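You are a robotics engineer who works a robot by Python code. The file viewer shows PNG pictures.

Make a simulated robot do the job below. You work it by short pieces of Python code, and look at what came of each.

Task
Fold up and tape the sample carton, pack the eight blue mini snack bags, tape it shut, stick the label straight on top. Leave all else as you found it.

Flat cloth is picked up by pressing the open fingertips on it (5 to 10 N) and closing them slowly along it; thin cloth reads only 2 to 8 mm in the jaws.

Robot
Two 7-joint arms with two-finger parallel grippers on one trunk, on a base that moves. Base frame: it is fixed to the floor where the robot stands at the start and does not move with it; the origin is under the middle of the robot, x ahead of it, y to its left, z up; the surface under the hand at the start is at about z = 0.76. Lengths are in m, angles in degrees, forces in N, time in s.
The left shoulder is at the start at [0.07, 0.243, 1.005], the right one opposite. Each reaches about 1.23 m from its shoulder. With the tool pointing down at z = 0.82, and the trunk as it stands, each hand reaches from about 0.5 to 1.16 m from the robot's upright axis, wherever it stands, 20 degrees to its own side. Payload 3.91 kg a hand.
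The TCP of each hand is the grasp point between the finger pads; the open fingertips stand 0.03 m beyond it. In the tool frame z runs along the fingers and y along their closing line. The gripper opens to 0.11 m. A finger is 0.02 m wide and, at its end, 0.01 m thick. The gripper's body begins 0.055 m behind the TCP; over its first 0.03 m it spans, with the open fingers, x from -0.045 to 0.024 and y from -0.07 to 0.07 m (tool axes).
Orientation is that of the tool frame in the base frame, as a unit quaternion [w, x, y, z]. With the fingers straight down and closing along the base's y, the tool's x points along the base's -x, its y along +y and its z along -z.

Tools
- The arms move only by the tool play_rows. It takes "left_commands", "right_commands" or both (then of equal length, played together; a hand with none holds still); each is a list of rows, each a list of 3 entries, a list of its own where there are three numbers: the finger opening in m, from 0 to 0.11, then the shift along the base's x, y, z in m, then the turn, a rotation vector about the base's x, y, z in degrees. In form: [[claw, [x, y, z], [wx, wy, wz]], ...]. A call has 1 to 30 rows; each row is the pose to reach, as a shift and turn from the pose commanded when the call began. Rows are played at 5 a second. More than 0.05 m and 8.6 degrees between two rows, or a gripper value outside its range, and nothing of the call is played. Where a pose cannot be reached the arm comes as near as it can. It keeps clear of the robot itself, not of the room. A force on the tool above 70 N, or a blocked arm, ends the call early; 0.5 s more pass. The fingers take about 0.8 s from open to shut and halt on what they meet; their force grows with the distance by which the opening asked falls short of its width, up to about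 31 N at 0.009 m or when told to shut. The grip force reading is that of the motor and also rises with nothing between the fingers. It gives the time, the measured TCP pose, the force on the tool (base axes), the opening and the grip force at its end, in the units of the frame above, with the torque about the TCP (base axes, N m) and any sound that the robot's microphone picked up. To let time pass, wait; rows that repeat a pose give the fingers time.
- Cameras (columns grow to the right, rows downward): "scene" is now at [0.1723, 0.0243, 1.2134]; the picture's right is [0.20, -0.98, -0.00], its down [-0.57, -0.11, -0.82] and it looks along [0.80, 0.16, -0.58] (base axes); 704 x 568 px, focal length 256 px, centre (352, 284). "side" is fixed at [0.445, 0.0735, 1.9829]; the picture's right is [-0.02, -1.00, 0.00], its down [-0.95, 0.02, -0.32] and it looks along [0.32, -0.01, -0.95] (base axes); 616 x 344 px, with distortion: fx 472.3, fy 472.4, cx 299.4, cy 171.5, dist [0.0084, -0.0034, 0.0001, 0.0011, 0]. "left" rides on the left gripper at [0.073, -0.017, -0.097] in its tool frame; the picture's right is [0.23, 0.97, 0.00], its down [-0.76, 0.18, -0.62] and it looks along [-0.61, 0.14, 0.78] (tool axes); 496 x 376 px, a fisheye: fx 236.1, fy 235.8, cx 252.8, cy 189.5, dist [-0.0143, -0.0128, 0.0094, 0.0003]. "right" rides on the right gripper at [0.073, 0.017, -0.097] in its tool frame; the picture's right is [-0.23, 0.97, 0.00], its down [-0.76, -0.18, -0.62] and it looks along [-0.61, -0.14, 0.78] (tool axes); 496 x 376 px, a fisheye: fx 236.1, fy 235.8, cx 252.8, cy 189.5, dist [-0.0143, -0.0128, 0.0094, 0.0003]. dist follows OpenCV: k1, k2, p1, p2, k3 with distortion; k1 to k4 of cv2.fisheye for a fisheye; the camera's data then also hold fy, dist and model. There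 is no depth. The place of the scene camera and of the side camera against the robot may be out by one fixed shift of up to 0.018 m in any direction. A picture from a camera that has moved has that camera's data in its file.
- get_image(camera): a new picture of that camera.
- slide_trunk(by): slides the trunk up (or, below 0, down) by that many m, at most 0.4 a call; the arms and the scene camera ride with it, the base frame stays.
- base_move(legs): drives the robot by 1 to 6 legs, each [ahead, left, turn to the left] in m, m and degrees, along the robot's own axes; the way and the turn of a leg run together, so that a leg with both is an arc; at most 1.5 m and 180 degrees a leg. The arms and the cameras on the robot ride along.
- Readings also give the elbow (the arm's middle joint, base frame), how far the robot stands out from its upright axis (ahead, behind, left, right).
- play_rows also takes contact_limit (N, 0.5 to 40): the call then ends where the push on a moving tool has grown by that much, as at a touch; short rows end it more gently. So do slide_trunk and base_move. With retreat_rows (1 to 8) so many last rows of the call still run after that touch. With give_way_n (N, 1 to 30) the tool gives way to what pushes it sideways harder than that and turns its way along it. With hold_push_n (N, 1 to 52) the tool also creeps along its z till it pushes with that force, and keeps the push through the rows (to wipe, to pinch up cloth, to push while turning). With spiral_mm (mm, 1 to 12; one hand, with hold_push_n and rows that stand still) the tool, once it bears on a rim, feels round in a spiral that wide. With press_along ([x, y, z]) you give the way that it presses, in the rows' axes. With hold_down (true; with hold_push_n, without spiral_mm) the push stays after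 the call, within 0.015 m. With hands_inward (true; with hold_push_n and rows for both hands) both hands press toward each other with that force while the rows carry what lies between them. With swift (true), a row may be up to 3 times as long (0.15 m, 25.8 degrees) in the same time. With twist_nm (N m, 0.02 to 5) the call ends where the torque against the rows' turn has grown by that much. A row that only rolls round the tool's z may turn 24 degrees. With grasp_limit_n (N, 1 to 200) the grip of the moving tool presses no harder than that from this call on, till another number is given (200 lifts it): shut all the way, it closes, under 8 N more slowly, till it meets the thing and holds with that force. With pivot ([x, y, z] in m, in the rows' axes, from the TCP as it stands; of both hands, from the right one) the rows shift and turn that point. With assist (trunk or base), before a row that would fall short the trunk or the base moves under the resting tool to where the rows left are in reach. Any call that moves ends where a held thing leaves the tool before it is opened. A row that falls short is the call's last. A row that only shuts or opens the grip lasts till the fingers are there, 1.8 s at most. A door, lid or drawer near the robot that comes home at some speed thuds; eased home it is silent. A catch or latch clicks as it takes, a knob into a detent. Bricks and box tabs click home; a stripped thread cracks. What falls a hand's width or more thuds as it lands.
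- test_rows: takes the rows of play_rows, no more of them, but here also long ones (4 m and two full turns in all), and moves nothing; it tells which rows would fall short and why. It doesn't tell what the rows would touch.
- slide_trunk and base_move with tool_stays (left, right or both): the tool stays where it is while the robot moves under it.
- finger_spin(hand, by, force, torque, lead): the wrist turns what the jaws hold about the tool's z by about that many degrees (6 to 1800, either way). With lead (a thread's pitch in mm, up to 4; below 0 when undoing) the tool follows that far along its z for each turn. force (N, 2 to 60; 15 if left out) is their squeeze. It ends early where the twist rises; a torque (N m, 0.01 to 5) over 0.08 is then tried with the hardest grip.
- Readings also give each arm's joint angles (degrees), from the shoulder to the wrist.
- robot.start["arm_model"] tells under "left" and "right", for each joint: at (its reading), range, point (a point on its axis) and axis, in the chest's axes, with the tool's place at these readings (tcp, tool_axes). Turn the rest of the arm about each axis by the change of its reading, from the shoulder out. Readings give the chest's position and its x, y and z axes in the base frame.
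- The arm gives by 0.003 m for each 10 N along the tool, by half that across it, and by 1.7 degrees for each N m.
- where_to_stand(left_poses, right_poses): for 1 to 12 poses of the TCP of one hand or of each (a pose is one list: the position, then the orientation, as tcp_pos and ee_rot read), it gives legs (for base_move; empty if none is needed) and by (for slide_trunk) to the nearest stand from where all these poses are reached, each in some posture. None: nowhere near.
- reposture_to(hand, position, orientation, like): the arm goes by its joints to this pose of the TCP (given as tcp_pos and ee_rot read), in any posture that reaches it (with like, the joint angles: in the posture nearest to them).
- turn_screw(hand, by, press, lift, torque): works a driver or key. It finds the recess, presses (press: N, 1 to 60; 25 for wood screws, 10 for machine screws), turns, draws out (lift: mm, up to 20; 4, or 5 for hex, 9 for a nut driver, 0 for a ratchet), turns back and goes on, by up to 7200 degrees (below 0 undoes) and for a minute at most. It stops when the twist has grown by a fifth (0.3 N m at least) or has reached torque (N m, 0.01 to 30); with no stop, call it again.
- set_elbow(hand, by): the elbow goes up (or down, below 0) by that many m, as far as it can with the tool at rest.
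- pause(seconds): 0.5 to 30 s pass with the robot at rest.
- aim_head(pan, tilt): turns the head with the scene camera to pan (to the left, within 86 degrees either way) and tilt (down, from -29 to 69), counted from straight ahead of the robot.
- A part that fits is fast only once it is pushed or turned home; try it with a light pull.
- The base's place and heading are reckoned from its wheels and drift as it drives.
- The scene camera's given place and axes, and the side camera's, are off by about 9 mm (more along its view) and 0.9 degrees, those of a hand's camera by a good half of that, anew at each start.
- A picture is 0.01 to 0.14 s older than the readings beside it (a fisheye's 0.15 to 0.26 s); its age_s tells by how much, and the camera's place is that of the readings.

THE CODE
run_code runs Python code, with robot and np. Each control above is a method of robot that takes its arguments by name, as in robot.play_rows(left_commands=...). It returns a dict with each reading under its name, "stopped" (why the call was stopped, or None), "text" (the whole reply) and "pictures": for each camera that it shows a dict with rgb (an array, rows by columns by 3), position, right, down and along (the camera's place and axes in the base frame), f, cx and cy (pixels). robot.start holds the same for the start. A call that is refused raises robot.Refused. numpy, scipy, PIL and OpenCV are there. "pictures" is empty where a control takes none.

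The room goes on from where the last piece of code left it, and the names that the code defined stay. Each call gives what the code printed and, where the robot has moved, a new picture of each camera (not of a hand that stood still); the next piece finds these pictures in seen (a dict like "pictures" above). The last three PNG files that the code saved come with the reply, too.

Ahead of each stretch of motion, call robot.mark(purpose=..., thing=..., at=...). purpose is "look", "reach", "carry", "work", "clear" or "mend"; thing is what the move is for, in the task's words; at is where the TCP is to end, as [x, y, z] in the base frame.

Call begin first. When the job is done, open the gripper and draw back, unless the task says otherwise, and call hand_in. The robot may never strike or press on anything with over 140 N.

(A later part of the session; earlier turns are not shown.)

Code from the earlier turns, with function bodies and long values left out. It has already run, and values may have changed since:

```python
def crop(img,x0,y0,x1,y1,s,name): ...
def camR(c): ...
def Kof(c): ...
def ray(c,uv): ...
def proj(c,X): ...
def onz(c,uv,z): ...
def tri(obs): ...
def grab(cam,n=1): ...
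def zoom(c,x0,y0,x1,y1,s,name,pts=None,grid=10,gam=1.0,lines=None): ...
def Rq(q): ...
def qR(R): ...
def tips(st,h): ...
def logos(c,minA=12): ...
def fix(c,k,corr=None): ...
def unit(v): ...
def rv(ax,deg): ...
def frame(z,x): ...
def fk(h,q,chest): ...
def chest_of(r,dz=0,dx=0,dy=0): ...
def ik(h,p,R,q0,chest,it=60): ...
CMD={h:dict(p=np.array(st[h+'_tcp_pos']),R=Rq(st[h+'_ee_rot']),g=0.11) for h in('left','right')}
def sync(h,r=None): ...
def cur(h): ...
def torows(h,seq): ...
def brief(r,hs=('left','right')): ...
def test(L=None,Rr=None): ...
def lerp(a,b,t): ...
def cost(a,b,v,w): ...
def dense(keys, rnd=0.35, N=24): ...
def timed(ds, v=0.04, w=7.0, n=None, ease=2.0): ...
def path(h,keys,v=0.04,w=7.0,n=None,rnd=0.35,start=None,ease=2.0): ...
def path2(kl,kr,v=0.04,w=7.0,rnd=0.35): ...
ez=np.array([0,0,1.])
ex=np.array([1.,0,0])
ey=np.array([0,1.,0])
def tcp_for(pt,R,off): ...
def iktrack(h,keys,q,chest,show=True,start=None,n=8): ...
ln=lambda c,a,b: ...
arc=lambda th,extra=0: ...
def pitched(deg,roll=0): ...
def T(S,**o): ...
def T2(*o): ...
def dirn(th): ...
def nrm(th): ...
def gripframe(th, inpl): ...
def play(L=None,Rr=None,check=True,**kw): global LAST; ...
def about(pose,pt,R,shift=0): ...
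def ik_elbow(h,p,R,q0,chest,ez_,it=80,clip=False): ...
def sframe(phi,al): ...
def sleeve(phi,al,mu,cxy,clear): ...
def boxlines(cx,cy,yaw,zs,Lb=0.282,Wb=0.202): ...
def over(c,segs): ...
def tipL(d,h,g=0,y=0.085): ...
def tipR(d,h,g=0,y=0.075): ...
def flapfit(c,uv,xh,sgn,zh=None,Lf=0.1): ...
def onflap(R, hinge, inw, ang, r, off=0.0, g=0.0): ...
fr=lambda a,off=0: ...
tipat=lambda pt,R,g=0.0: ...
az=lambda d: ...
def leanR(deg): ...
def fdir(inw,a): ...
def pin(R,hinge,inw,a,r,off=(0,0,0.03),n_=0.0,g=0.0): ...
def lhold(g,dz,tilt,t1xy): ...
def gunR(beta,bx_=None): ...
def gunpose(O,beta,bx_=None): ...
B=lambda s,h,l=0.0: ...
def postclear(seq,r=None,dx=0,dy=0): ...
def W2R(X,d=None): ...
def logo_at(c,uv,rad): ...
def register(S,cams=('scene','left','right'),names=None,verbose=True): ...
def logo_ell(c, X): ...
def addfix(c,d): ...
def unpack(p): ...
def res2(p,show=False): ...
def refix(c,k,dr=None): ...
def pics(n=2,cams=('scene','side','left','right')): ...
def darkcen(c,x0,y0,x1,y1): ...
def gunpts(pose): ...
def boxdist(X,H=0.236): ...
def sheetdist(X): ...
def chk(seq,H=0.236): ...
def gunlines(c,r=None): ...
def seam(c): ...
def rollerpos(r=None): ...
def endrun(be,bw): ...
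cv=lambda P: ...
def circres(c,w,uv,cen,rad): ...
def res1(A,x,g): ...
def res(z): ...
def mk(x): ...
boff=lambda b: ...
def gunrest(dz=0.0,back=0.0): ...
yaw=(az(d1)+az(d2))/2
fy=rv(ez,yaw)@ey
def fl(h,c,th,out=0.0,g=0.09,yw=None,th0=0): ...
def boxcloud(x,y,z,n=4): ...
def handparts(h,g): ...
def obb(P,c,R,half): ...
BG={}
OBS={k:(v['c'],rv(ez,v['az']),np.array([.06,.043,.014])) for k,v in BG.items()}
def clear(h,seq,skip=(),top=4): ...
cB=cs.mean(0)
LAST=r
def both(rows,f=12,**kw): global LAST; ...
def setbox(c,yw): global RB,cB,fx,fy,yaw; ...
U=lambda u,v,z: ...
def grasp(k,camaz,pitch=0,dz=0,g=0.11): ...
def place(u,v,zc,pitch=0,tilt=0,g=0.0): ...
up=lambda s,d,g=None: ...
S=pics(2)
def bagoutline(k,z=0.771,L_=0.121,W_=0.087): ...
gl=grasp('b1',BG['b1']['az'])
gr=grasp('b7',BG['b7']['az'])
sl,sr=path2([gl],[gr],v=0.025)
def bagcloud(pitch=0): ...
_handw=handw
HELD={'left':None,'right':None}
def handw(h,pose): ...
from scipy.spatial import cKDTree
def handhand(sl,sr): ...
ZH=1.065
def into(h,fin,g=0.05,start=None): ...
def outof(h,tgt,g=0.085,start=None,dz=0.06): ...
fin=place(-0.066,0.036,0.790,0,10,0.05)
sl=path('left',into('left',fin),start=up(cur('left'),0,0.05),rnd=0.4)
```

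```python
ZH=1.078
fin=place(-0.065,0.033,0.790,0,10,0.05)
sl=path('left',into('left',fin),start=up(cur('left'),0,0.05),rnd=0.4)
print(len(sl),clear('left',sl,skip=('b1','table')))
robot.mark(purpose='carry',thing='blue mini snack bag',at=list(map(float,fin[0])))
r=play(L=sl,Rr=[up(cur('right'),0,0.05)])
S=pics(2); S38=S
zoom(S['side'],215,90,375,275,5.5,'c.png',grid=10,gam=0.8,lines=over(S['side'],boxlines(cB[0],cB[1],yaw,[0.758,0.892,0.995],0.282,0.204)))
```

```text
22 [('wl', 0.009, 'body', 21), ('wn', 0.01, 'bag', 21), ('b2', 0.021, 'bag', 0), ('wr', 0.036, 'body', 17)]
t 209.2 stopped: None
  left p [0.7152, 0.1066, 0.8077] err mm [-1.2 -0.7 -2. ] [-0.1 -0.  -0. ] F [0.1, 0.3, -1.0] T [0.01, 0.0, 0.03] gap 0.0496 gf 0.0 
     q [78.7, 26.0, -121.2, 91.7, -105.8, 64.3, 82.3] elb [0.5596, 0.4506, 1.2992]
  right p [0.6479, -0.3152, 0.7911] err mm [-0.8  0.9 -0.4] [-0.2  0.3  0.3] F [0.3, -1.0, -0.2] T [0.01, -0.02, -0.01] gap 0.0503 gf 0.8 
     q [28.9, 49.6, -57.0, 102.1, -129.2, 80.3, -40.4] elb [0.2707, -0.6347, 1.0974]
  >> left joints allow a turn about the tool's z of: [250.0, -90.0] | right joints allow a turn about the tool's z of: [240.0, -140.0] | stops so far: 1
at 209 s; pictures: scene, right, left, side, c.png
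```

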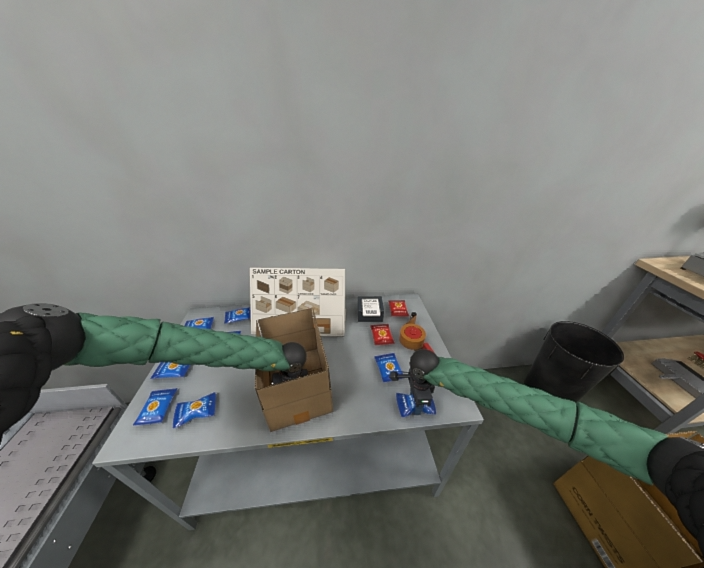

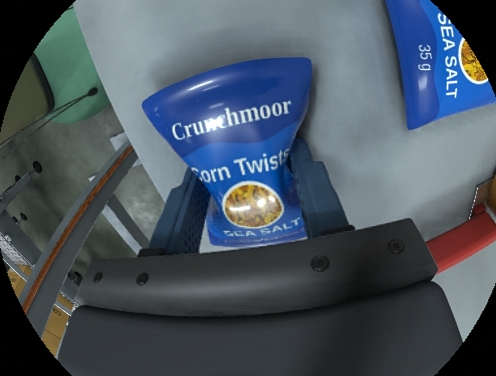

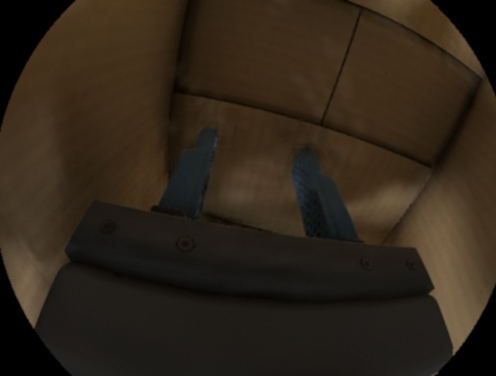

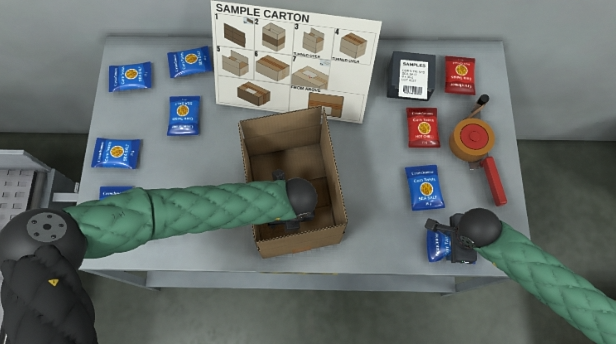

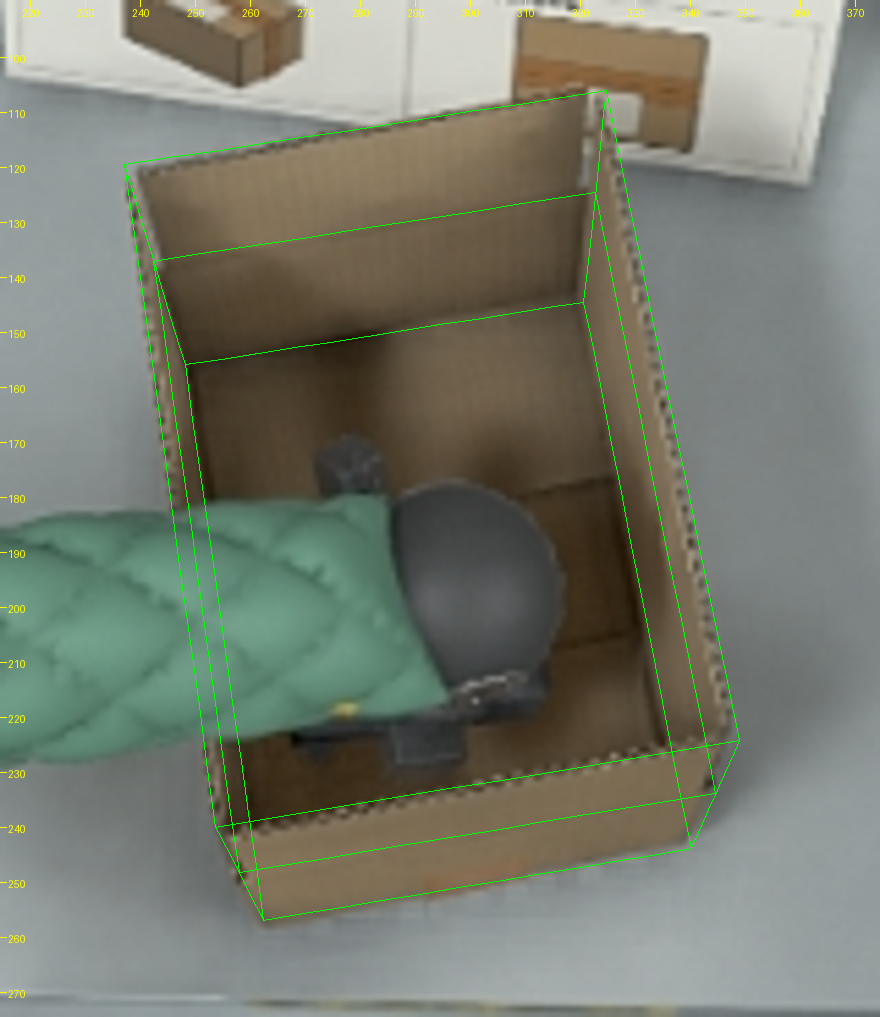

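```python
zoom(S['scene'],120,370,240,440,8,'a.png',grid=10,lines=over(S['scene'],bagoutline('b1')+bagoutline('b2')))
def forearm(El,W,r=0.045):
    P_=np.linspace(W,El,60); return min(obb(P_,*OBS[k]) for k in('wl','wr','wn','wf'))-r
def wrist(pose): return pose[0]-0.19*pose[1][:,2]
print(forearm(np.array(LAST['left_elbow']),wrist(cur('left'))))
finR=place(-0.065,-0.033,0.790,0,-10,0.032)
for dq in (0,):
    iktrack('right',into('right',finR,0.032),LAST['right_joint angles'],chest_of(LAST))
for El in([0.35,-0.4,1.1],[0.42,-0.4,1.2],[0.47,-0.36,1.3],[0.52,-0.3,1.35]): print(El,forearm(np.array(El),wrist(finR)))
```

```text
0.017431709586797524
right [ 0.649 -0.316  0.842] q [  36.   53.  -63.  105. -124.   80.  -37.] worst 0.0 0.0 elbow [ 0.3  -0.66  1.14] wrist [ 0.65 -0.32  1.03]
right [ 0.679 -0.184  1.048] q [  58.   45.  -71.  115. -117.   99.   22.] worst 0.0001 0.0 elbow [ 0.43 -0.6   1.21] wrist [ 0.67 -0.17  1.24]
right [0.736 0.062 1.098] q [  79.   19.  -90.   96. -105.   97.   69.] worst 0.0 0.0 elbow [ 0.59 -0.38  1.31] wrist [0.73 0.1  1.29]
right [0.732 0.057 0.9  ] q [  72.   16. -103.   88. -111.   82.   69.] worst 0.0 0.0 elbow [ 0.58 -0.36  1.25] wrist [0.73 0.09 1.09]
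right [0.725 0.049 0.81 ] q [  68.   15. -106.   82. -114.   76.   68.] worst 0.0 0.0 elbow [ 0.57 -0.35  1.2 ] wrist [0.72 0.08 1.  ]
[0.35, -0.4, 1.1] -0.027553403522860686
[0.42, -0.4, 1.2] -0.009358915199849181
[0.47, -0.36, 1.3] 0.005818306378953621
[0.52, -0.3, 1.35] 0.014062585621209829
at 209 s; pictures: a.png
```

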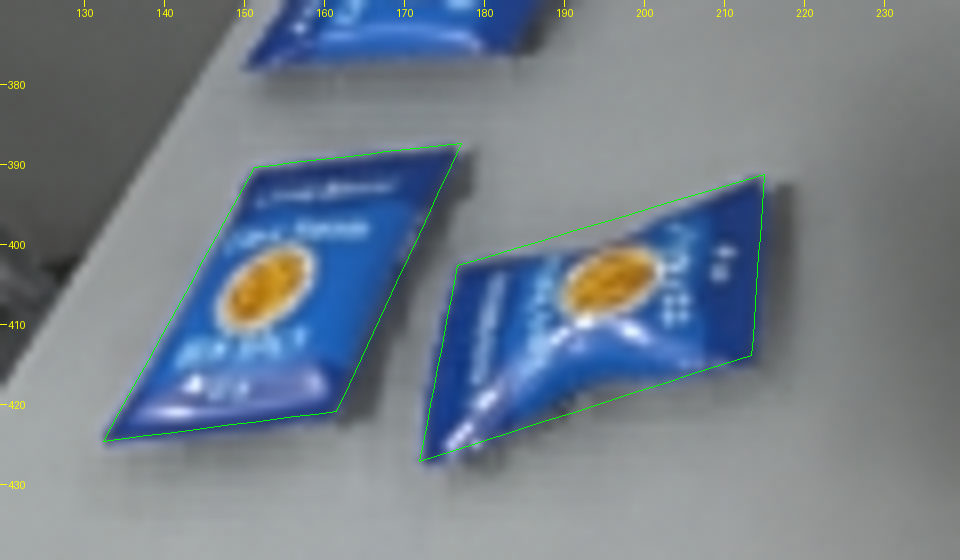

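```python
ch=chest_of(LAST)
for ezz in(1.25,1.33,1.40):
    q,e,pts=ik_elbow('right',*cur('right')[:2],LAST['right_joint angles'],ch,ezz); print(ezz,q.round(0),e,pts[3].round(3))
    qs=iktrack('right',into('right',finR,0.032),q,ch,show=False); pts=fk('right',qs[-1],ch)[2]; print('  ->',qs[-1].round(0),pts[3].round(3),round(forearm(pts[3],pts[5]),3))
for ezz in(1.25,1.3,1.35,1.4):
    q,e,pts=ik_elbow('right',*finR[:2],qs[-1],ch,ezz); print(ezz,q.round(0),round(e,4),pts[3].round(3),round(forearm(pts[3],pts[5]),3))
# how well does my IK foresee the robot's elbow? (left hand's last move)
qs=iktrack('left',into('left',fin,0.05,start=gl),[79.2,51.1,-123.5,88.1,-97.7,47.8,-35.9],ch,start=gl)
```

```text
1.25 [  65.   53. -106.  101. -115.   59.  -27.] 1.225013290423743e-06 [ 0.394 -0.654  1.25 ]
  -> [  69.   14. -107.   82. -113.   76.   68.] [ 0.568 -0.346  1.208] 0.003
1.33 [  81.   47. -130.  101. -109.   47.  -21.] 1.5111607290064527e-07 [ 0.459 -0.621  1.33 ]
  -> [  69.   14. -108.   82. -113.   75.   68.] [ 0.571 -0.344  1.214] 0.004
1.4 [  93.   37. -149.  101. -103.   34.  -15.] 1.5595667378514206e-06 [ 0.519 -0.558  1.4  ]
  -> [  69.   14. -108.   82. -112.   75.   68.] [ 0.571 -0.344  1.215] 0.004
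1.25 [  74.   12. -115.   82. -107.   70.   70.] 0.0 [ 0.586 -0.329  1.25 ] 0.011
1.3 [  80.    9. -125.   82. -100.   63.   72.] 0.0 [ 0.604 -0.3    1.3  ] 0.018
1.35 [  86.    4. -135.   82.  -92.   54.   73.] 0.0 [ 0.615 -0.257  1.35 ] 0.021
1.4 [  92.   -3. -146.   82.  -81.   45.   72.] 0.0001 [ 0.616 -0.197  1.4  ] 0.023
left [0.734 0.424 0.842] q [  73.   56. -110.   91. -102.   57.  -37.] worst 0.0 0.0 elbow [0.39 0.67 1.31] wrist [0.73 0.42 1.03]
left [0.733 0.31  1.048] q [  81.   55.  -98.  107. -104.   81.   24.] worst 0.0 0.0 elbow [0.41 0.66 1.36] wrist [0.73 0.29 1.24]
left [0.731 0.098 1.098] q [ 84.  35. -97. 105. -99.  91.  79.] worst 0.0 0.0 elbow [0.54 0.52 1.36] wrist [0.74 0.06 1.29]
left [0.726 0.101 0.9  ] q [  74.   31. -104.   96. -109.   79.   79.] worst 0.0 0.0 elbow [0.54 0.49 1.27] wrist [0.73 0.07 1.09]
left [0.716 0.107 0.81 ] q [  68.   30. -105.   91. -114.   74.   77.] worst 0.0 0.0 elbow [0.52 0.48 1.22] wrist [0.72 0.07 1.  ]
at 209 s; pictures: none, as the robot has not moved
```

```python
robot.mark(purpose='carry',thing='blue mini snack bag',at=list(map(float,finR[0])))
r=robot.set_elbow(hand='right',by=0.22); LAST=r; brief(r,['right'])
r=play(Rr=[up(cur('right'),0,0.034)],check=False,grasp_limit_n=8)
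HELD['left']=None
CMD['left']['g']=0.05
gl=grasp('b1',BG['b1']['az'],dz=0.003)
sl=path('left',outof('left',gl,g=0.05),rnd=0.4)
sr=path('right',into('right',finR,0.034),rnd=0.4)
print(len(sl),len(sr),clear('left',sl,skip=('table',)),clear('right',sr,skip=('b7','table')),handhand(sl,sr),postclear(sr))
for i,s in enumerate(sr): print(i,s[0].round(3),sl[min(i,len(sl)-1)][0].round(3))
```

```text
t 212.2 stopped: None
  right p [0.6479, -0.3165, 0.7902] err mm [-0.8 -0.4 -1.3] [0.  0.2 0.3] F [0.3, -0.1, 1.1] T [-0.01, 0.01, 0.0] gap 0.0505 gf 0.3 
     q [78.2, 49.4, -124.2, 102.3, -111.4, 50.5, -21.7] elb [0.4349, -0.6317, 1.3158]
  >> stops so far: 1
t 214.0 stopped: None
  right p [0.6482, -0.3161, 0.7906] err mm [-0.5 -0.  -0.9] [0.1 0.1 0.3] F [0.3, -0.6, 3.0] T [0.0, -0.01, 0.03] gap 0.0341 gf 2.8 
     q [78.1, 49.5, -124.1, 102.3, -111.4, 50.5, -21.8] elb [0.4349, -0.6317, 1.3158]
  >> right joints allow a turn about the tool's z of: [200.0, -150.0] | stops so far: 1
21 22 [('wl', 0.01, 'body', 0), ('wn', 0.022, 'ball', 0), ('wr', 0.034, 'body', 3), ('b1', 0.041, 'tip', 20)] [('wr', 0.009, 'body', 21), ('wn', 0.01, 'bag', 21), ('wl', 0.036, 'body', 17), ('b8', 0.046, 'bag', 0)] 0.105 0.116
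0 [ 0.649 -0.316  0.805] [0.718 0.106 0.822]
1 [ 0.649 -0.314  0.831] [0.72  0.104 0.848]
2 [ 0.653 -0.298  0.866] [0.724 0.101 0.886]
3 [ 0.657 -0.278  0.9  ] [0.726 0.099 0.925]
4 [ 0.662 -0.257  0.933] [0.728 0.098 0.963]
5 [ 0.667 -0.236  0.966] [0.729 0.097 1.002]
6 [ 0.673 -0.213  0.997] [0.73  0.099 1.04 ]
7 [ 0.679 -0.184  1.024] [0.731 0.12  1.07 ]
8 [ 0.687 -0.152  1.045] [0.732 0.15  1.076]
9 [ 0.695 -0.116  1.06 ] [0.732 0.18  1.071]
10 [ 0.703 -0.079  1.069] [0.732 0.211 1.063]
11 [ 0.712 -0.041  1.077] [0.733 0.241 1.055]
12 [ 0.721 -0.003  1.082] [0.733 0.269 1.043]
13 [0.729 0.034 1.075] [0.733 0.296 1.027]
14 [0.734 0.058 1.045] [0.733 0.321 1.007]
15 [0.734 0.06  1.006] [0.734 0.344 0.981]
16 [0.734 0.059 0.967] [0.734 0.364 0.95 ]
17 [0.732 0.058 0.927] [0.734 0.384 0.918]
18 [0.731 0.056 0.888] [0.734 0.404 0.886]
19 [0.728 0.053 0.849] [0.734 0.418 0.865]
20 [0.726 0.05  0.823] [0.734 0.424 0.854]
21 [0.725 0.049 0.81 ] [0.734 0.424 0.854]
at 214 s; pictures: scene, right, side
```

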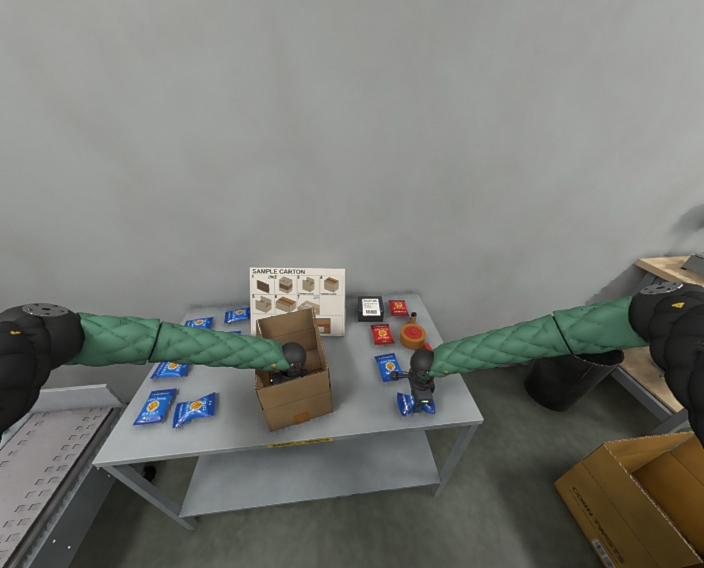

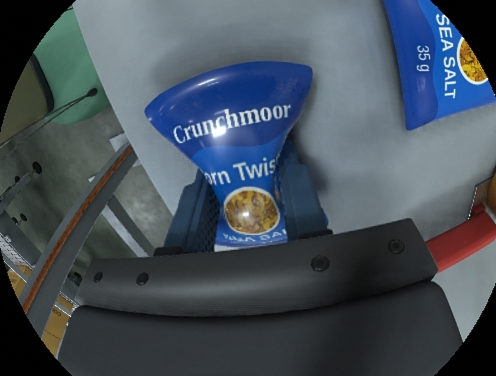

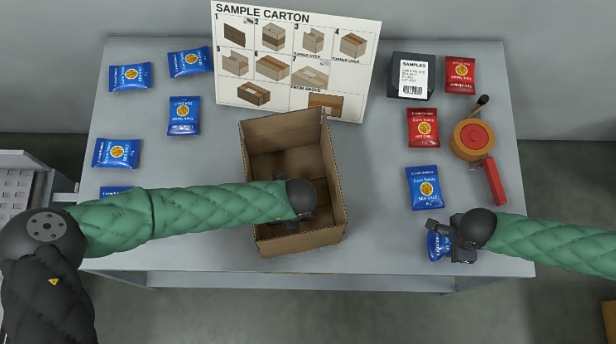

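```python
sr=[cur('right')]*2+sr
print(handhand(sl,sr))
robot.mark(purpose='mend',thing='blue mini snack bag left on the table',at=list(map(float,gl[0])))
sl2=sl+[sl[-1]]*(len(sr)-len(sl))
r=play(L=sl2[:17],Rr=sr[:17])
S=pics(1); S39=S
if not r.get('bad'):
    q,e,pts=ik_elbow('right',*finR[:2],r['right_joint angles'],chest_of(r),r['right_elbow'][2]-0.10); print(pts[3],forearm(pts[3],pts[5]),q.round(0))
```

```text
0.14
t 215.8 stopped: stopped in row 7 (right hand): the held thing left the tool; the commanded pose is now the measured one
  left p [0.7305, 0.095, 0.9717] err mm [  -3.2 -269.2   21.8] [ 6.8 -4.6 65.7] F [0.1, -0.3, -0.2] T [0.03, 0.0, -0.01] gap 0.0511 gf 0.1 
     q [89.4, 29.8, -116.5, 101.4, -98.2, 73.3, 82.1] elb [0.558, 0.4844, 1.389]
  right p [0.6561, -0.2946, 0.8744] err mm [ -78.2 -352.2 -170.8] [ 7.   6.9 69. ] F [0.3, -0.5, -0.2] T [0.02, 0.0, -0.01] gap 0.0343 gf 2.6 
     q [83.3, 51.6, -121.4, 109.2, -110.0, 57.3, -12.9] elb [0.4276, -0.6475, 1.3534]
  >> left joints allow a turn about the tool's z of: [250.0, -90.0] | right joints allow a turn about the tool's z of: [190.0, -160.0] | stops so far: 1 | stopped in row 7 (right hand): the held thing left the tool; the commanded pose is now the measured one
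at 216 s; pictures: scene, right, left, side
```

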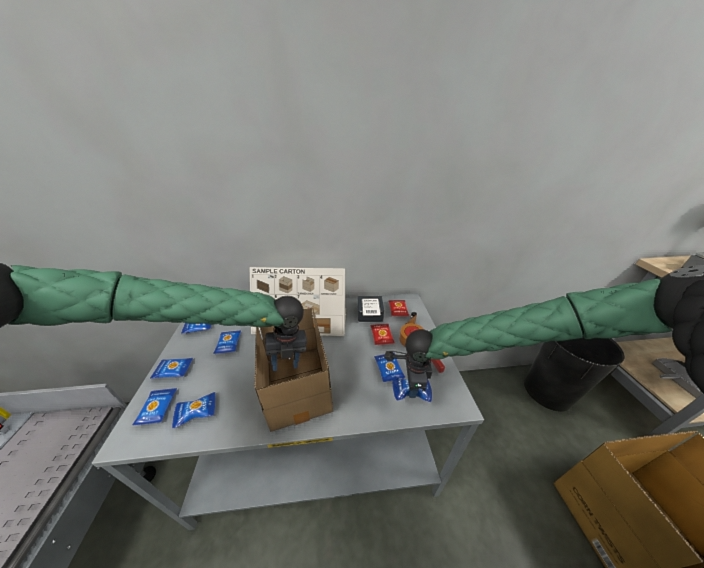

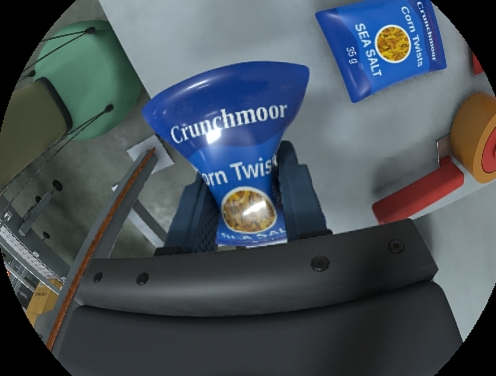

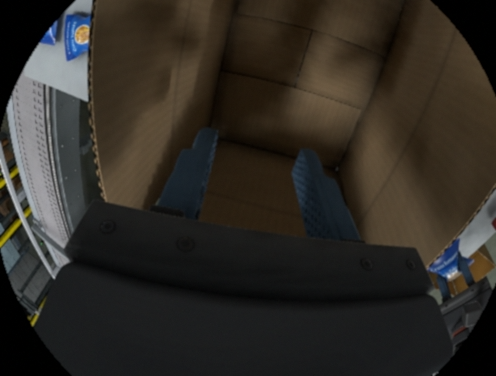

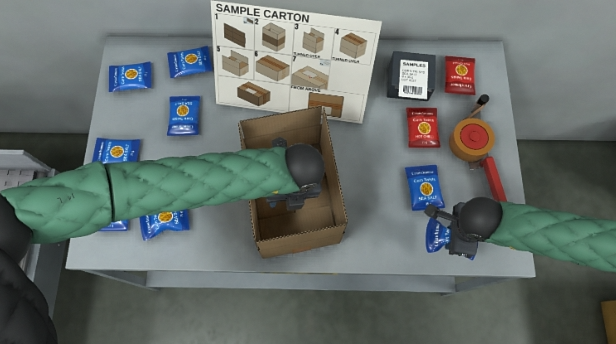

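```python
S=pics(2); S39=S
zoom(S['scene'],370,320,460,420,9,'a.png',grid=10,pts=proj(S['scene'],tips(LAST,'right')))
zoom(S['right'],120,40,360,270,4,'b.png',grid=20)
zoom(S['left'],400,200,496,330,8,'c.png',grid=20,gam=0.7,pts=proj(S['left'],tips(LAST,'right')))
print(LAST['text'])
```

```text
t: 215.8
left_tcp_pos: [0.7305, 0.095, 0.9717]
left_ee_rot: [-0.085, 0.994, 0.072, -0.007]
left_wrist_force: [0.1, -0.3, -0.2]
left_wrist_torque: [0.03, 0.0, -0.01]
left_finger_gap: 0.0511
left_gripper_force: 0.1
left_joint angles: [89.4, 29.8, -116.5, 101.4, -98.2, 73.3, 82.1]
left_elbow: [0.558, 0.4844, 1.389]
right_tcp_pos: [0.6561, -0.2946, 0.8744]
right_ee_rot: [0.006, 0.777, 0.629, 0.002]
right_wrist_force: [0.3, -0.5, -0.2]
right_wrist_torque: [0.02, 0.0, -0.01]
right_finger_gap: 0.0343
right_gripper_force: 2.6
right_joint angles: [83.3, 51.6, -121.4, 109.2, -110.0, 57.3, -12.9]
right_elbow: [0.4276, -0.6475, 1.3534]
left joints allow a turn about the tool's z of: [250.0, -90.0]
right joints allow a turn about the tool's z of: [190.0, -160.0]
trunk travel left (down, up): [-0.857, 0.083]
robot x, y, heading: [0.0011, -0.0028, 0.2]
stands out: [0.828, 0.27, 0.572, 0.746]
chest position: [0.0187, -0.0033, 1.4111]
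chest axes: [[0.9999, -0.0004, -0.0108], [0.0005, 1.0, 0.0022], [0.0108, -0.0022, 0.9999]]
head pan, tilt: [-8.1, 34.6]
stops so far: 1
stopped in row 7 (right hand): the held thing left the tool; the commanded pose is now the measured one
at 216 s; pictures: a.png, b.png, c.png
```

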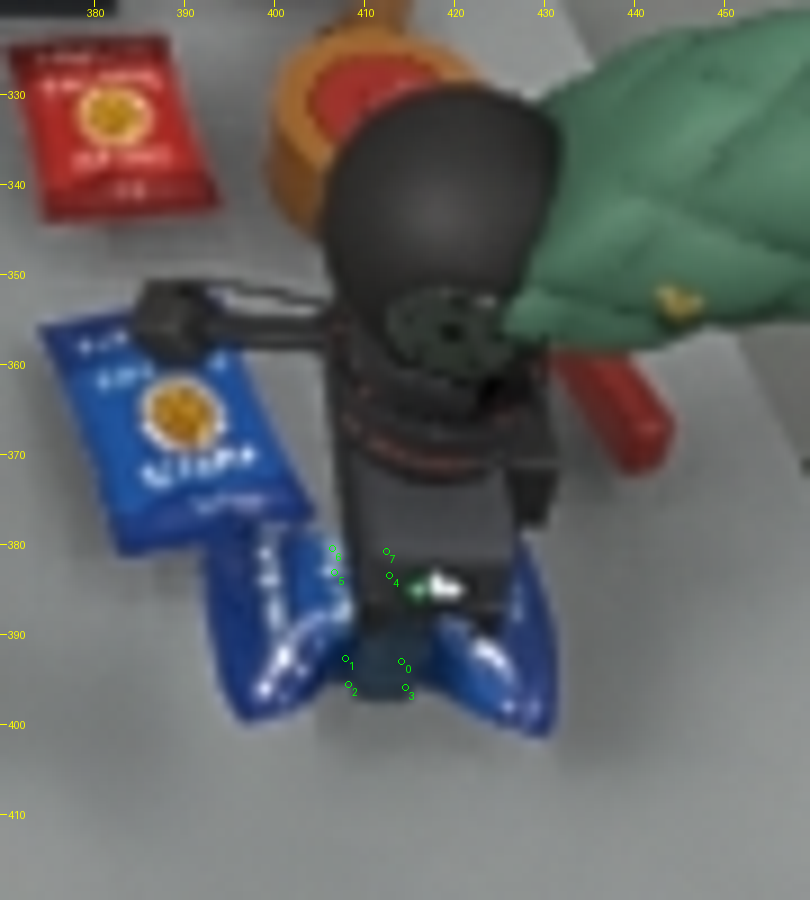

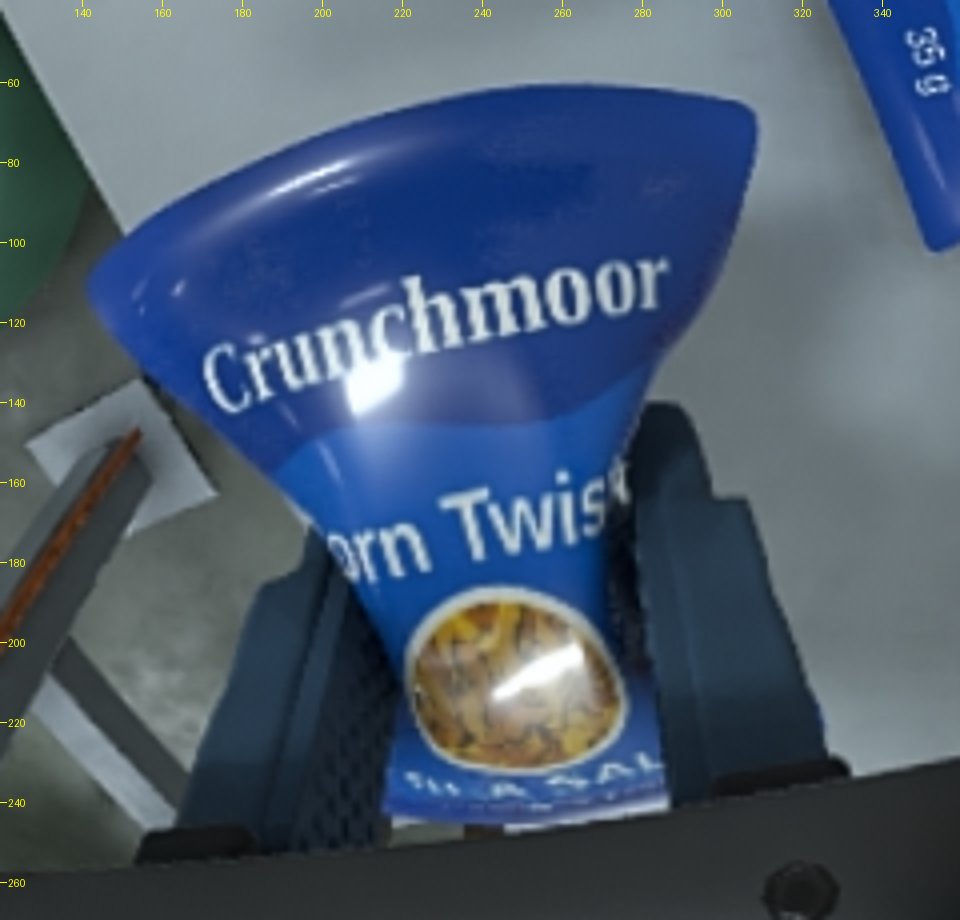

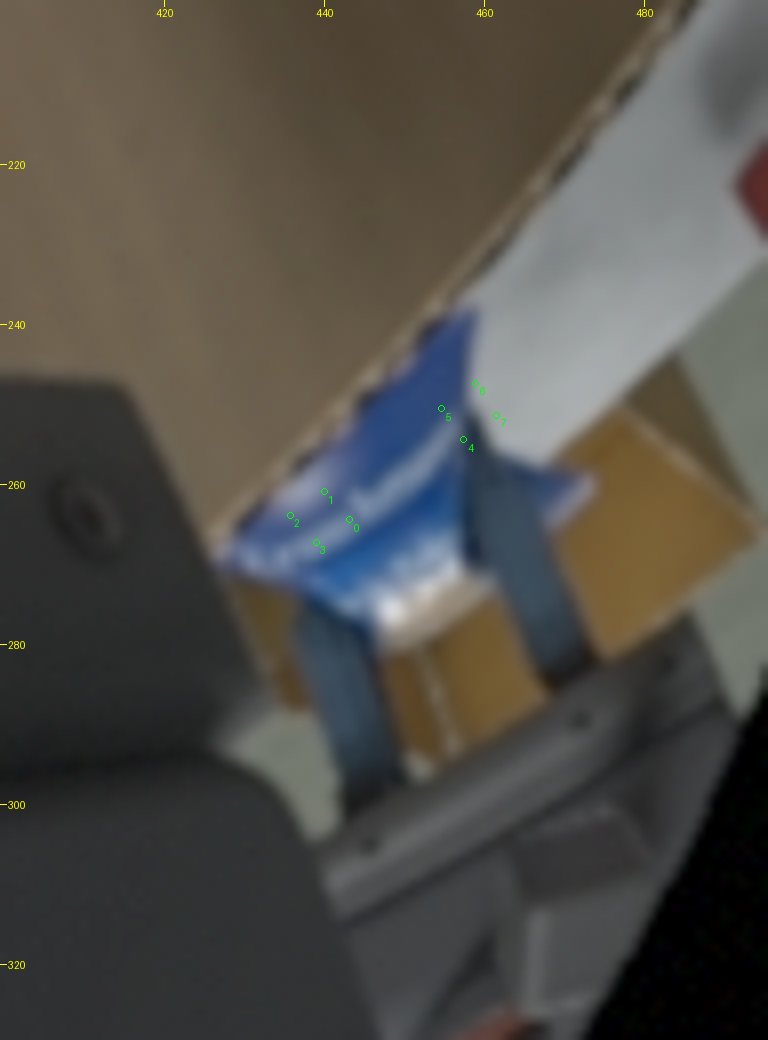

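```python
CMD['left']['g']=0.05; CMD['right']['g']=0.030
finR=place(-0.065,-0.033,0.792,0,-10,0.030)
kl=outof('left',gl,g=0.05,start=place(-0.065,0.033,0.790,0,10,0.05))[1:]
kr=into('right',finR,0.030,start=gr)[1:]
sl=path('left',kl,rnd=0.4); sr=path('right',kr,rnd=0.4)
n=max(len(sl),len(sr)); sl+=[sl[-1]]*(n-len(sl)); sr+=[sr[-1]]*(n-len(sr))
print(n,clear('left',sl,skip=('table',)),clear('right',sr,skip=('b7','table')),handhand(sl,sr),postclear(sr))
k=[i for i,s in enumerate(sr) if abs((s[0]-cB)@fy)<0.04 and s[0][2]<0.98][0]; print(k,sr[k][0])
assert handhand(sl,sr)>0.09
r=play(L=sl[:k+1],Rr=sr[:k+1])
if not r.get('bad'):
    q,e,pts=ik_elbow('right',*finR[:2],r['right_joint angles'],chest_of(r),r['right_elbow'][2]-0.5*(sr[k][0][2]-finR[0][2])); fa=forearm(pts[3],pts[5]); print(pts[3],fa,q.round(0))
    if fa>0.01: r=play(L=sl[k+1:],Rr=sr[k+1:])
S=pics(1); S40=S
```

```text
20 [('wl', 0.024, 'tip', 7), ('b1', 0.041, 'tip', 16), ('wr', 0.047, 'body', 0), ('wn', 0.057, 'body', 0)] [('wr', 0.009, 'body', 19), ('wn', 0.01, 'bag', 19), ('wl', 0.036, 'body', 15), ('b8', 0.08, 'bag', 0)] 0.139 0.131
14 [0.7335 0.0591 0.9664]
t 217.6 stopped: stopped in row 6 (right hand): the held thing left the tool; the commanded pose is now the measured one
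  left p [0.7299, 0.1105, 1.0645] err mm [  -4.1 -293.5  178. ] [ 7.5 -5.7 75.3] F [0.8, -0.5, -0.1] T [0.0, 0.01, -0.02] gap 0.0737 gf 0.0 
     q [96.4, 33.4, -114.8, 106.6, -93.7, 77.1, 77.5] elb [0.5406, 0.5126, 1.4479]
  right p [0.6664, -0.2376, 0.9614] err mm [ -67.1 -296.7   -5. ] [ 5.1  5.3 51.8] F [0.4, 0.0, -0.4] T [0.05, -0.02, 0.03] gap 0.0302 gf 3.4 
     q [88.6, 48.9, -117.9, 114.2, -107.5, 66.0, 10.1] elb [0.4533, -0.6298, 1.3851]
  >> left joints allow a turn about the tool's z of: [240.0, -90.0] | right joints allow a turn about the tool's z of: [170.0, -180.0] | stops so far: 1 | stopped in row 6 (right hand): the held thing left the tool; the commanded pose is now the measured one
at 218 s; pictures: scene, right, left, side
```

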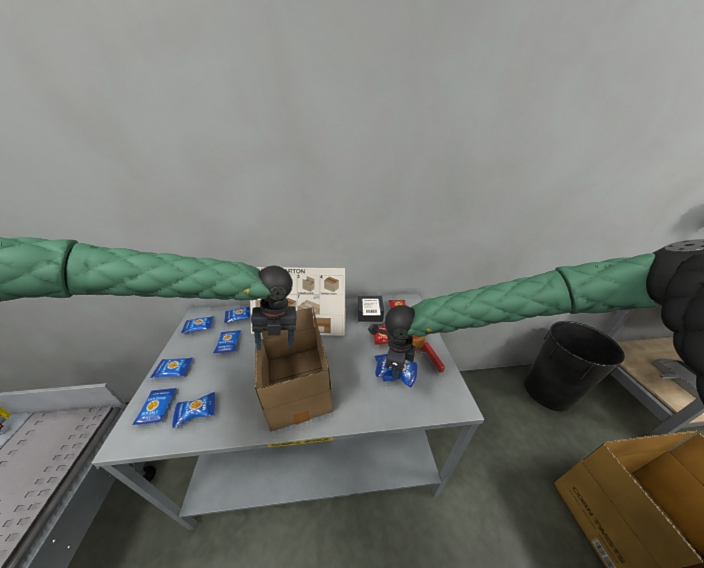

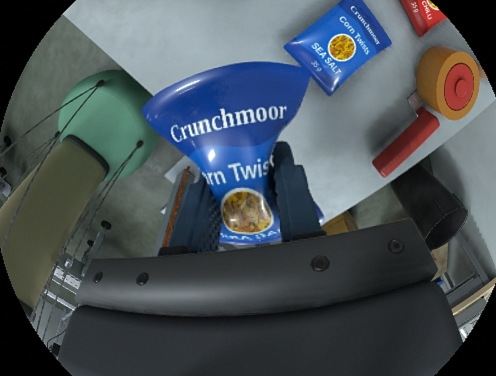

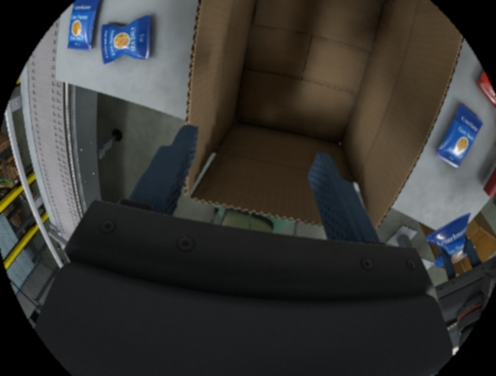

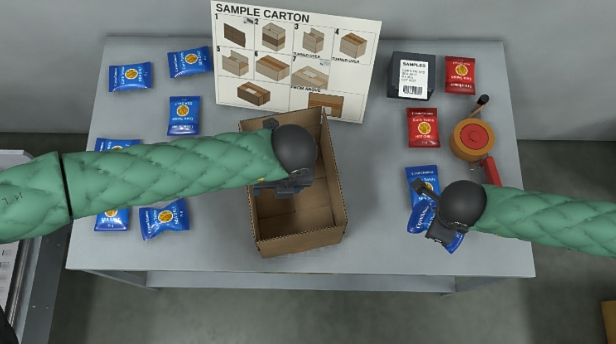

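```python
CMD['left']['g']=0.074; CMD['right']['g']=0.0
finR=place(-0.065,-0.033,0.792,0,-10,0.0)
kl=outof('left',gl,g=0.074,start=place(-0.065,0.033,0.790,0,10,0.05))[2:]
kl=[(U(-0.052,0.12,1.078),lerp(cur('left'),kl[0],0.4)[1],0.1)]+kl
kr=into('right',finR,0.0,start=gr)[1:]
sl=path('left',kl,rnd=0.4); sr=path('right',kr,rnd=0.4)
n=max(len(sl),len(sr)); sl+=[sl[-1]]*(n-len(sl)); sr+=[sr[-1]]*(n-len(sr))
gg=lambda seq,g:[(p,R,g) for p,R,_ in seq]
print(n,clear('left',sl,skip=('table',)),clear('right',gg(sr,0.03),skip=('b7','table')),handhand(sl,sr),postclear(sr))
k=[i for i,s in enumerate(sr) if abs((s[0]-cB)@fy)<0.04 and s[0][2]<0.98][0]; print(k,sr[k][0])
assert handhand(sl,sr)>0.09
r=play(L=sl[:k+1],Rr=sr[:k+1],grasp_limit_n=4)
if not r.get('bad'):
    q,e,pts=ik_elbow('right',*finR[:2],r['right_joint angles'],chest_of(r),r['right_elbow'][2]-0.5*(sr[k][0][2]-finR[0][2])); fa=forearm(pts[3],pts[5]); print(pts[3],fa,q.round(0))
    if fa>0.01: r=play(L=sl[k+1:],Rr=sr[k+1:])
S=pics(1); S40=S
```

```text
17 [('wl', 0.03, 'tip', 4), ('b1', 0.041, 'tip', 13), ('wn', 0.067, 'tip', 4), ('b2', 0.078, 'tip', 13)] [('wr', 0.009, 'body', 16), ('wn', 0.01, 'bag', 16), ('wl', 0.037, 'body', 13), ('wf', 0.094, 'cam', 13)] 0.141 0.156
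11 [0.7336 0.0592 0.9705]
t 221.6 stopped: None
  left p [0.7329, 0.4042, 0.8867] err mm [-1.1  0.4 -0.3] [-0.2  0.1  0.3] F [0.7, -0.3, -0.7] T [-0.01, -0.02, -0.03] gap 0.1079 gf 0.0 
     q [87.4, 54.4, -123.8, 97.4, -98.7, 54.7, -23.9] elb [0.4121, 0.6656, 1.3786]
  right p [0.7346, 0.0616, 0.972] err mm [1.  2.4 1.5] [-0.3 -0.1 -0.3] F [-0.1, -0.6, -0.1] T [0.04, 0.0, 0.0] gap 0.0302 gf 2.9 
     q [84.6, 16.0, -110.2, 93.5, -100.9, 78.3, 72.9] elb [0.5984, -0.3569, 1.354]
  >> left joints allow a turn about the tool's z of: [140.0, -200.0] | right joints allow a turn about the tool's z of: [100.0, -240.0] | stops so far: 1
[ 0.5962 -0.3175  1.2746] 0.016798486174166384 [  77.   12. -119.   83. -105.   67.   71.]
t 223.0 stopped: None
  left p [0.733, 0.427, 0.854] err mm [-1.2  2.8 -0.5] [-0.1  0.1  0.3] F [-0.4, 0.5, 0.1] T [0.05, -0.01, -0.03] gap 0.1079 gf 0.0 
     q [85.1, 54.6, -123.6, 94.3, -97.3, 52.4, -34.3] elb [0.4072, 0.6639, 1.3601]
  right p [0.7233, 0.0471, 0.811] err mm [-1.6 -1.8 -0.7] [-0.3 -0.1 -0.3] F [0.0, -0.6, 0.1] T [0.01, 0.0, -0.01] gap 0.0302 gf 3.1 
     q [75.2, 13.4, -115.4, 84.7, -107.9, 70.2, 72.0] elb [0.5827, -0.3365, 1.2585]
  >> left joints allow a turn about the tool's z of: [130.0, -210.0] | right joints allow a turn about the tool's z of: [130.0, -240.0] | stops so far: 1
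at 223 s; pictures: scene, right, left, side
```

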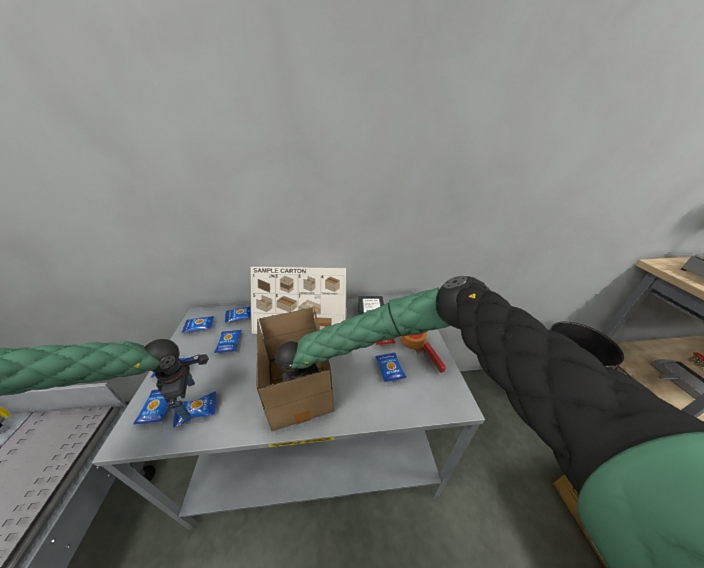

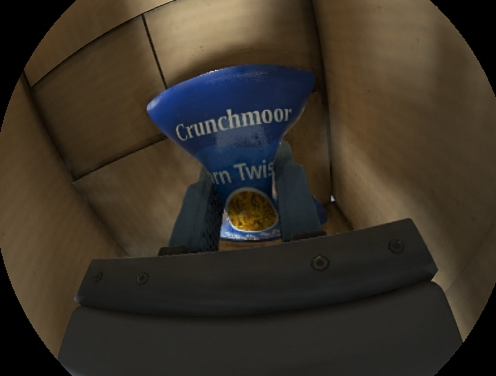

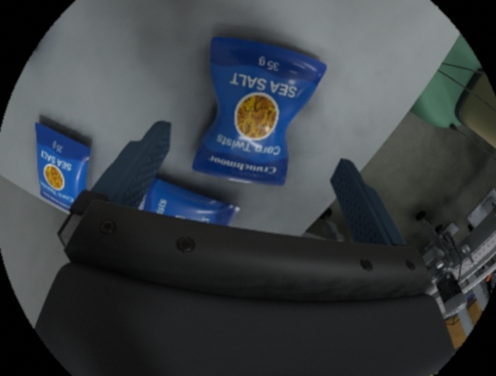

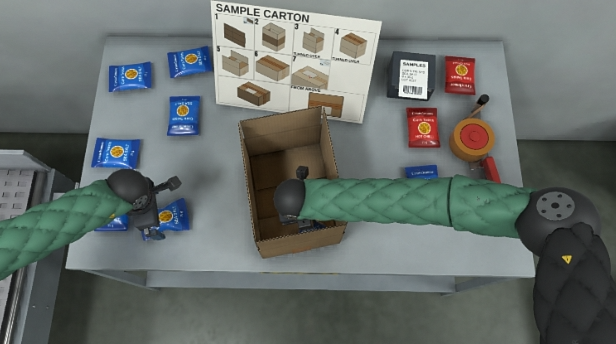

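```python
CMD['left']['g']=0.11
gl=grasp('b1',BG['b1']['az'],dz=0.002)
sl=path('left',[up(gl,0,0.10)],v=0.028)
finR2=(finR[0]-ez*0.003,finR[1],0.0)
sr=[finR2]+[up(finR2,0,0.075)]*(len(sl)-1)
robot.mark(purpose='reach',thing='blue mini snack bag',at=list(map(float,gl[0])))
r=play(L=sl,Rr=sr,grasp_limit_n=8)
r=play(L=[up(gl,0,0.034)],check=False,grasp_limit_n=8)
S=pics(1); S41=S
```

```text
t 225.4 stopped: None
  left p [0.7324, 0.4264, 0.7952] err mm [-1.8  2.2  1.7] [-0.1  0.1  0.3] F [-0.6, 0.4, -0.1] T [-0.04, -0.03, -0.01] gap 0.0996 gf 0.1 
     q [80.3, 51.5, -124.3, 89.4, -98.1, 47.9, -34.5] elb [0.4236, 0.648, 1.3312]
  right p [0.7238, 0.048, 0.8087] err mm [-1.1 -0.9  0. ] [-0.5 -0.  -0.2] F [0.4, -0.4, 0.4] T [0.04, 0.02, 0.01] gap 0.0746 gf 0.1 
     q [74.9, 13.2, -115.5, 84.3, -107.9, 70.1, 71.9] elb [0.5834, -0.3321, 1.2558]
  >> left joints allow a turn about the tool's z of: [130.0, -210.0] | right joints allow a turn about the tool's z of: [130.0, -240.0] | stops so far: 1
t 230.3 stopped: None
  left p [0.7327, 0.4255, 0.7944] err mm [-1.5  1.3  0.9] [-0.3  0.2  0.3] F [0.3, -0.1, 2.0] T [0.0, -0.02, 0.01] gap 0.035 gf 3.4 
     q [80.1, 51.4, -124.0, 89.1, -97.6, 48.2, -34.9] elb [0.4252, 0.6464, 1.3293]
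  >> left joints allow a turn about the tool's z of: [130.0, -210.0] | stops so far: 1
at 230 s; pictures: scene, right, left, side
```

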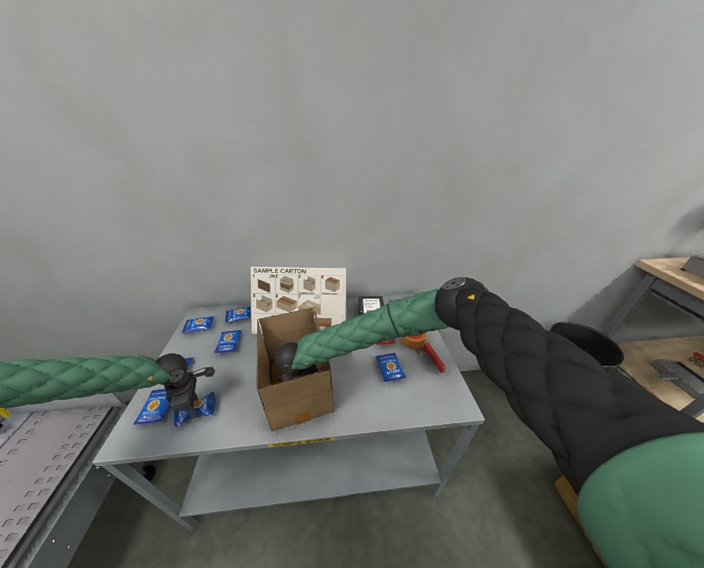

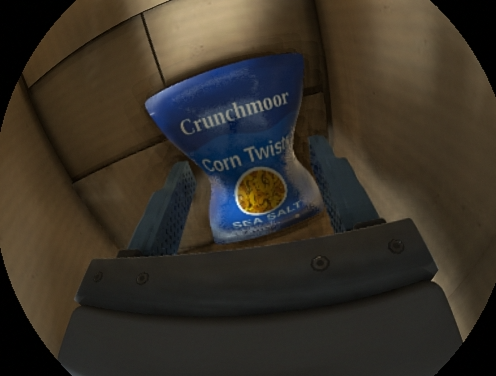

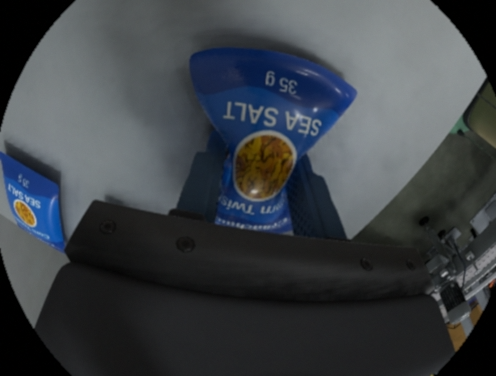

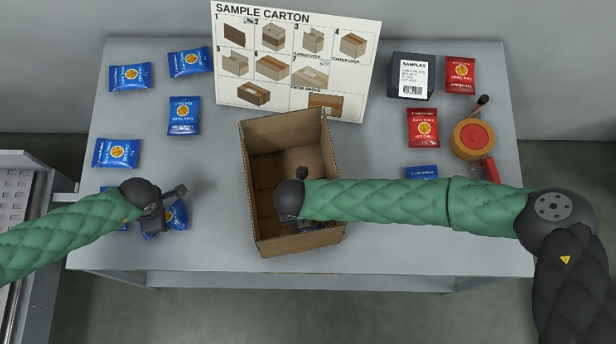

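```python
def swap(hin,fin,pitch,hout,tgt,name,gout=0.075,delay=2,lim=3.5,run=True):
    HELD[hin]=pitch; HELD[hout]=None
    si=path(hin,into(hin,fin,0.0),start=up(cur(hin),0,0.0),rnd=0.4); si=[up(cur(hin),0,0.0)]*delay+si
    so=path(hout,outof(hout,tgt,g=gout),rnd=0.4)
    n=max(len(si),len(so)); si+=[si[-1]]*(n-len(si)); so+=[so[-1]]*(n-len(so))
    sl,sr=(si,so) if hin=='left' else (so,si)
    ci=clear(hin,gg(si,0.035),skip=(name,'table')); co=clear(hout,so,skip=('table',)); hh=handhand(sl,sr); pc=postclear(sr)
    print(n,ci,co,hh,pc)
    assert ci[0][1]>0.005 and co[0][1]>0.002 and hh>0.09 and pc>0.095
    if run: return play(L=sl,Rr=sr,grasp_limit_n=lim)
OBS.pop('b7')
fin=place(-0.065,0.039,0.793,0,14,0.0)
g8=grasp('b8',BG['b8']['az'],pitch=20,dz=0.001)
robot.mark(purpose='carry',thing='blue mini snack bag',at=list(map(float,fin[0])))
r=swap('left',fin,0,'right',g8,'b1')
S=pics(1); S42=S
zoom(S['right'],100,20,400,260,3.5,'b.png',lines=over(S['right'],bagoutline('b8')),grid=20)
print(forearm(np.array(LAST['left_elbow']),wrist(cur('left'))))
```

```text
24 [('wl', 0.009, 'body', 23), ('wn', 0.01, 'bag', 23), ('b2', 0.021, 'bag', 0), ('wr', 0.032, 'ball', 22)] [('wr', 0.01, 'body', 0), ('wn', 0.022, 'ball', 0), ('wl', 0.035, 'body', 3), ('b8', 0.039, 'tip', 23)] 0.151 0.163
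t 236.1 stopped: None
  left p [0.7145, 0.1128, 0.813] err mm [-1.2  0.9  0.6] [-0.1 -0.1  0.3] F [0.2, 0.0, -0.5] T [0.0, 0.0, -0.03] gap 0.0349 gf 2.0 
     q [79.5, 25.4, -121.7, 92.1, -105.9, 68.3, 83.7] elb [0.5586, 0.4477, 1.3003]
  right p [0.7994, -0.2628, 0.8536] err mm [ 0.8  1.4 -0. ] [-0.2  0.1 -0.4] F [0.3, 0.0, -0.6] T [0.01, -0.01, -0.02] gap 0.1078 gf 0.0 
     q [77.3, 45.0, -114.0, 96.5, -126.9, 48.8, 67.4] elb [0.4646, -0.603, 1.3088]
  >> left joints allow a turn about the tool's z of: [250.0, -90.0] | right joints allow a turn about the tool's z of: [120.0, -260.0] | stops so far: 1
0.021913456716280394
at 236 s; pictures: scene, right, left, side, b.png
```

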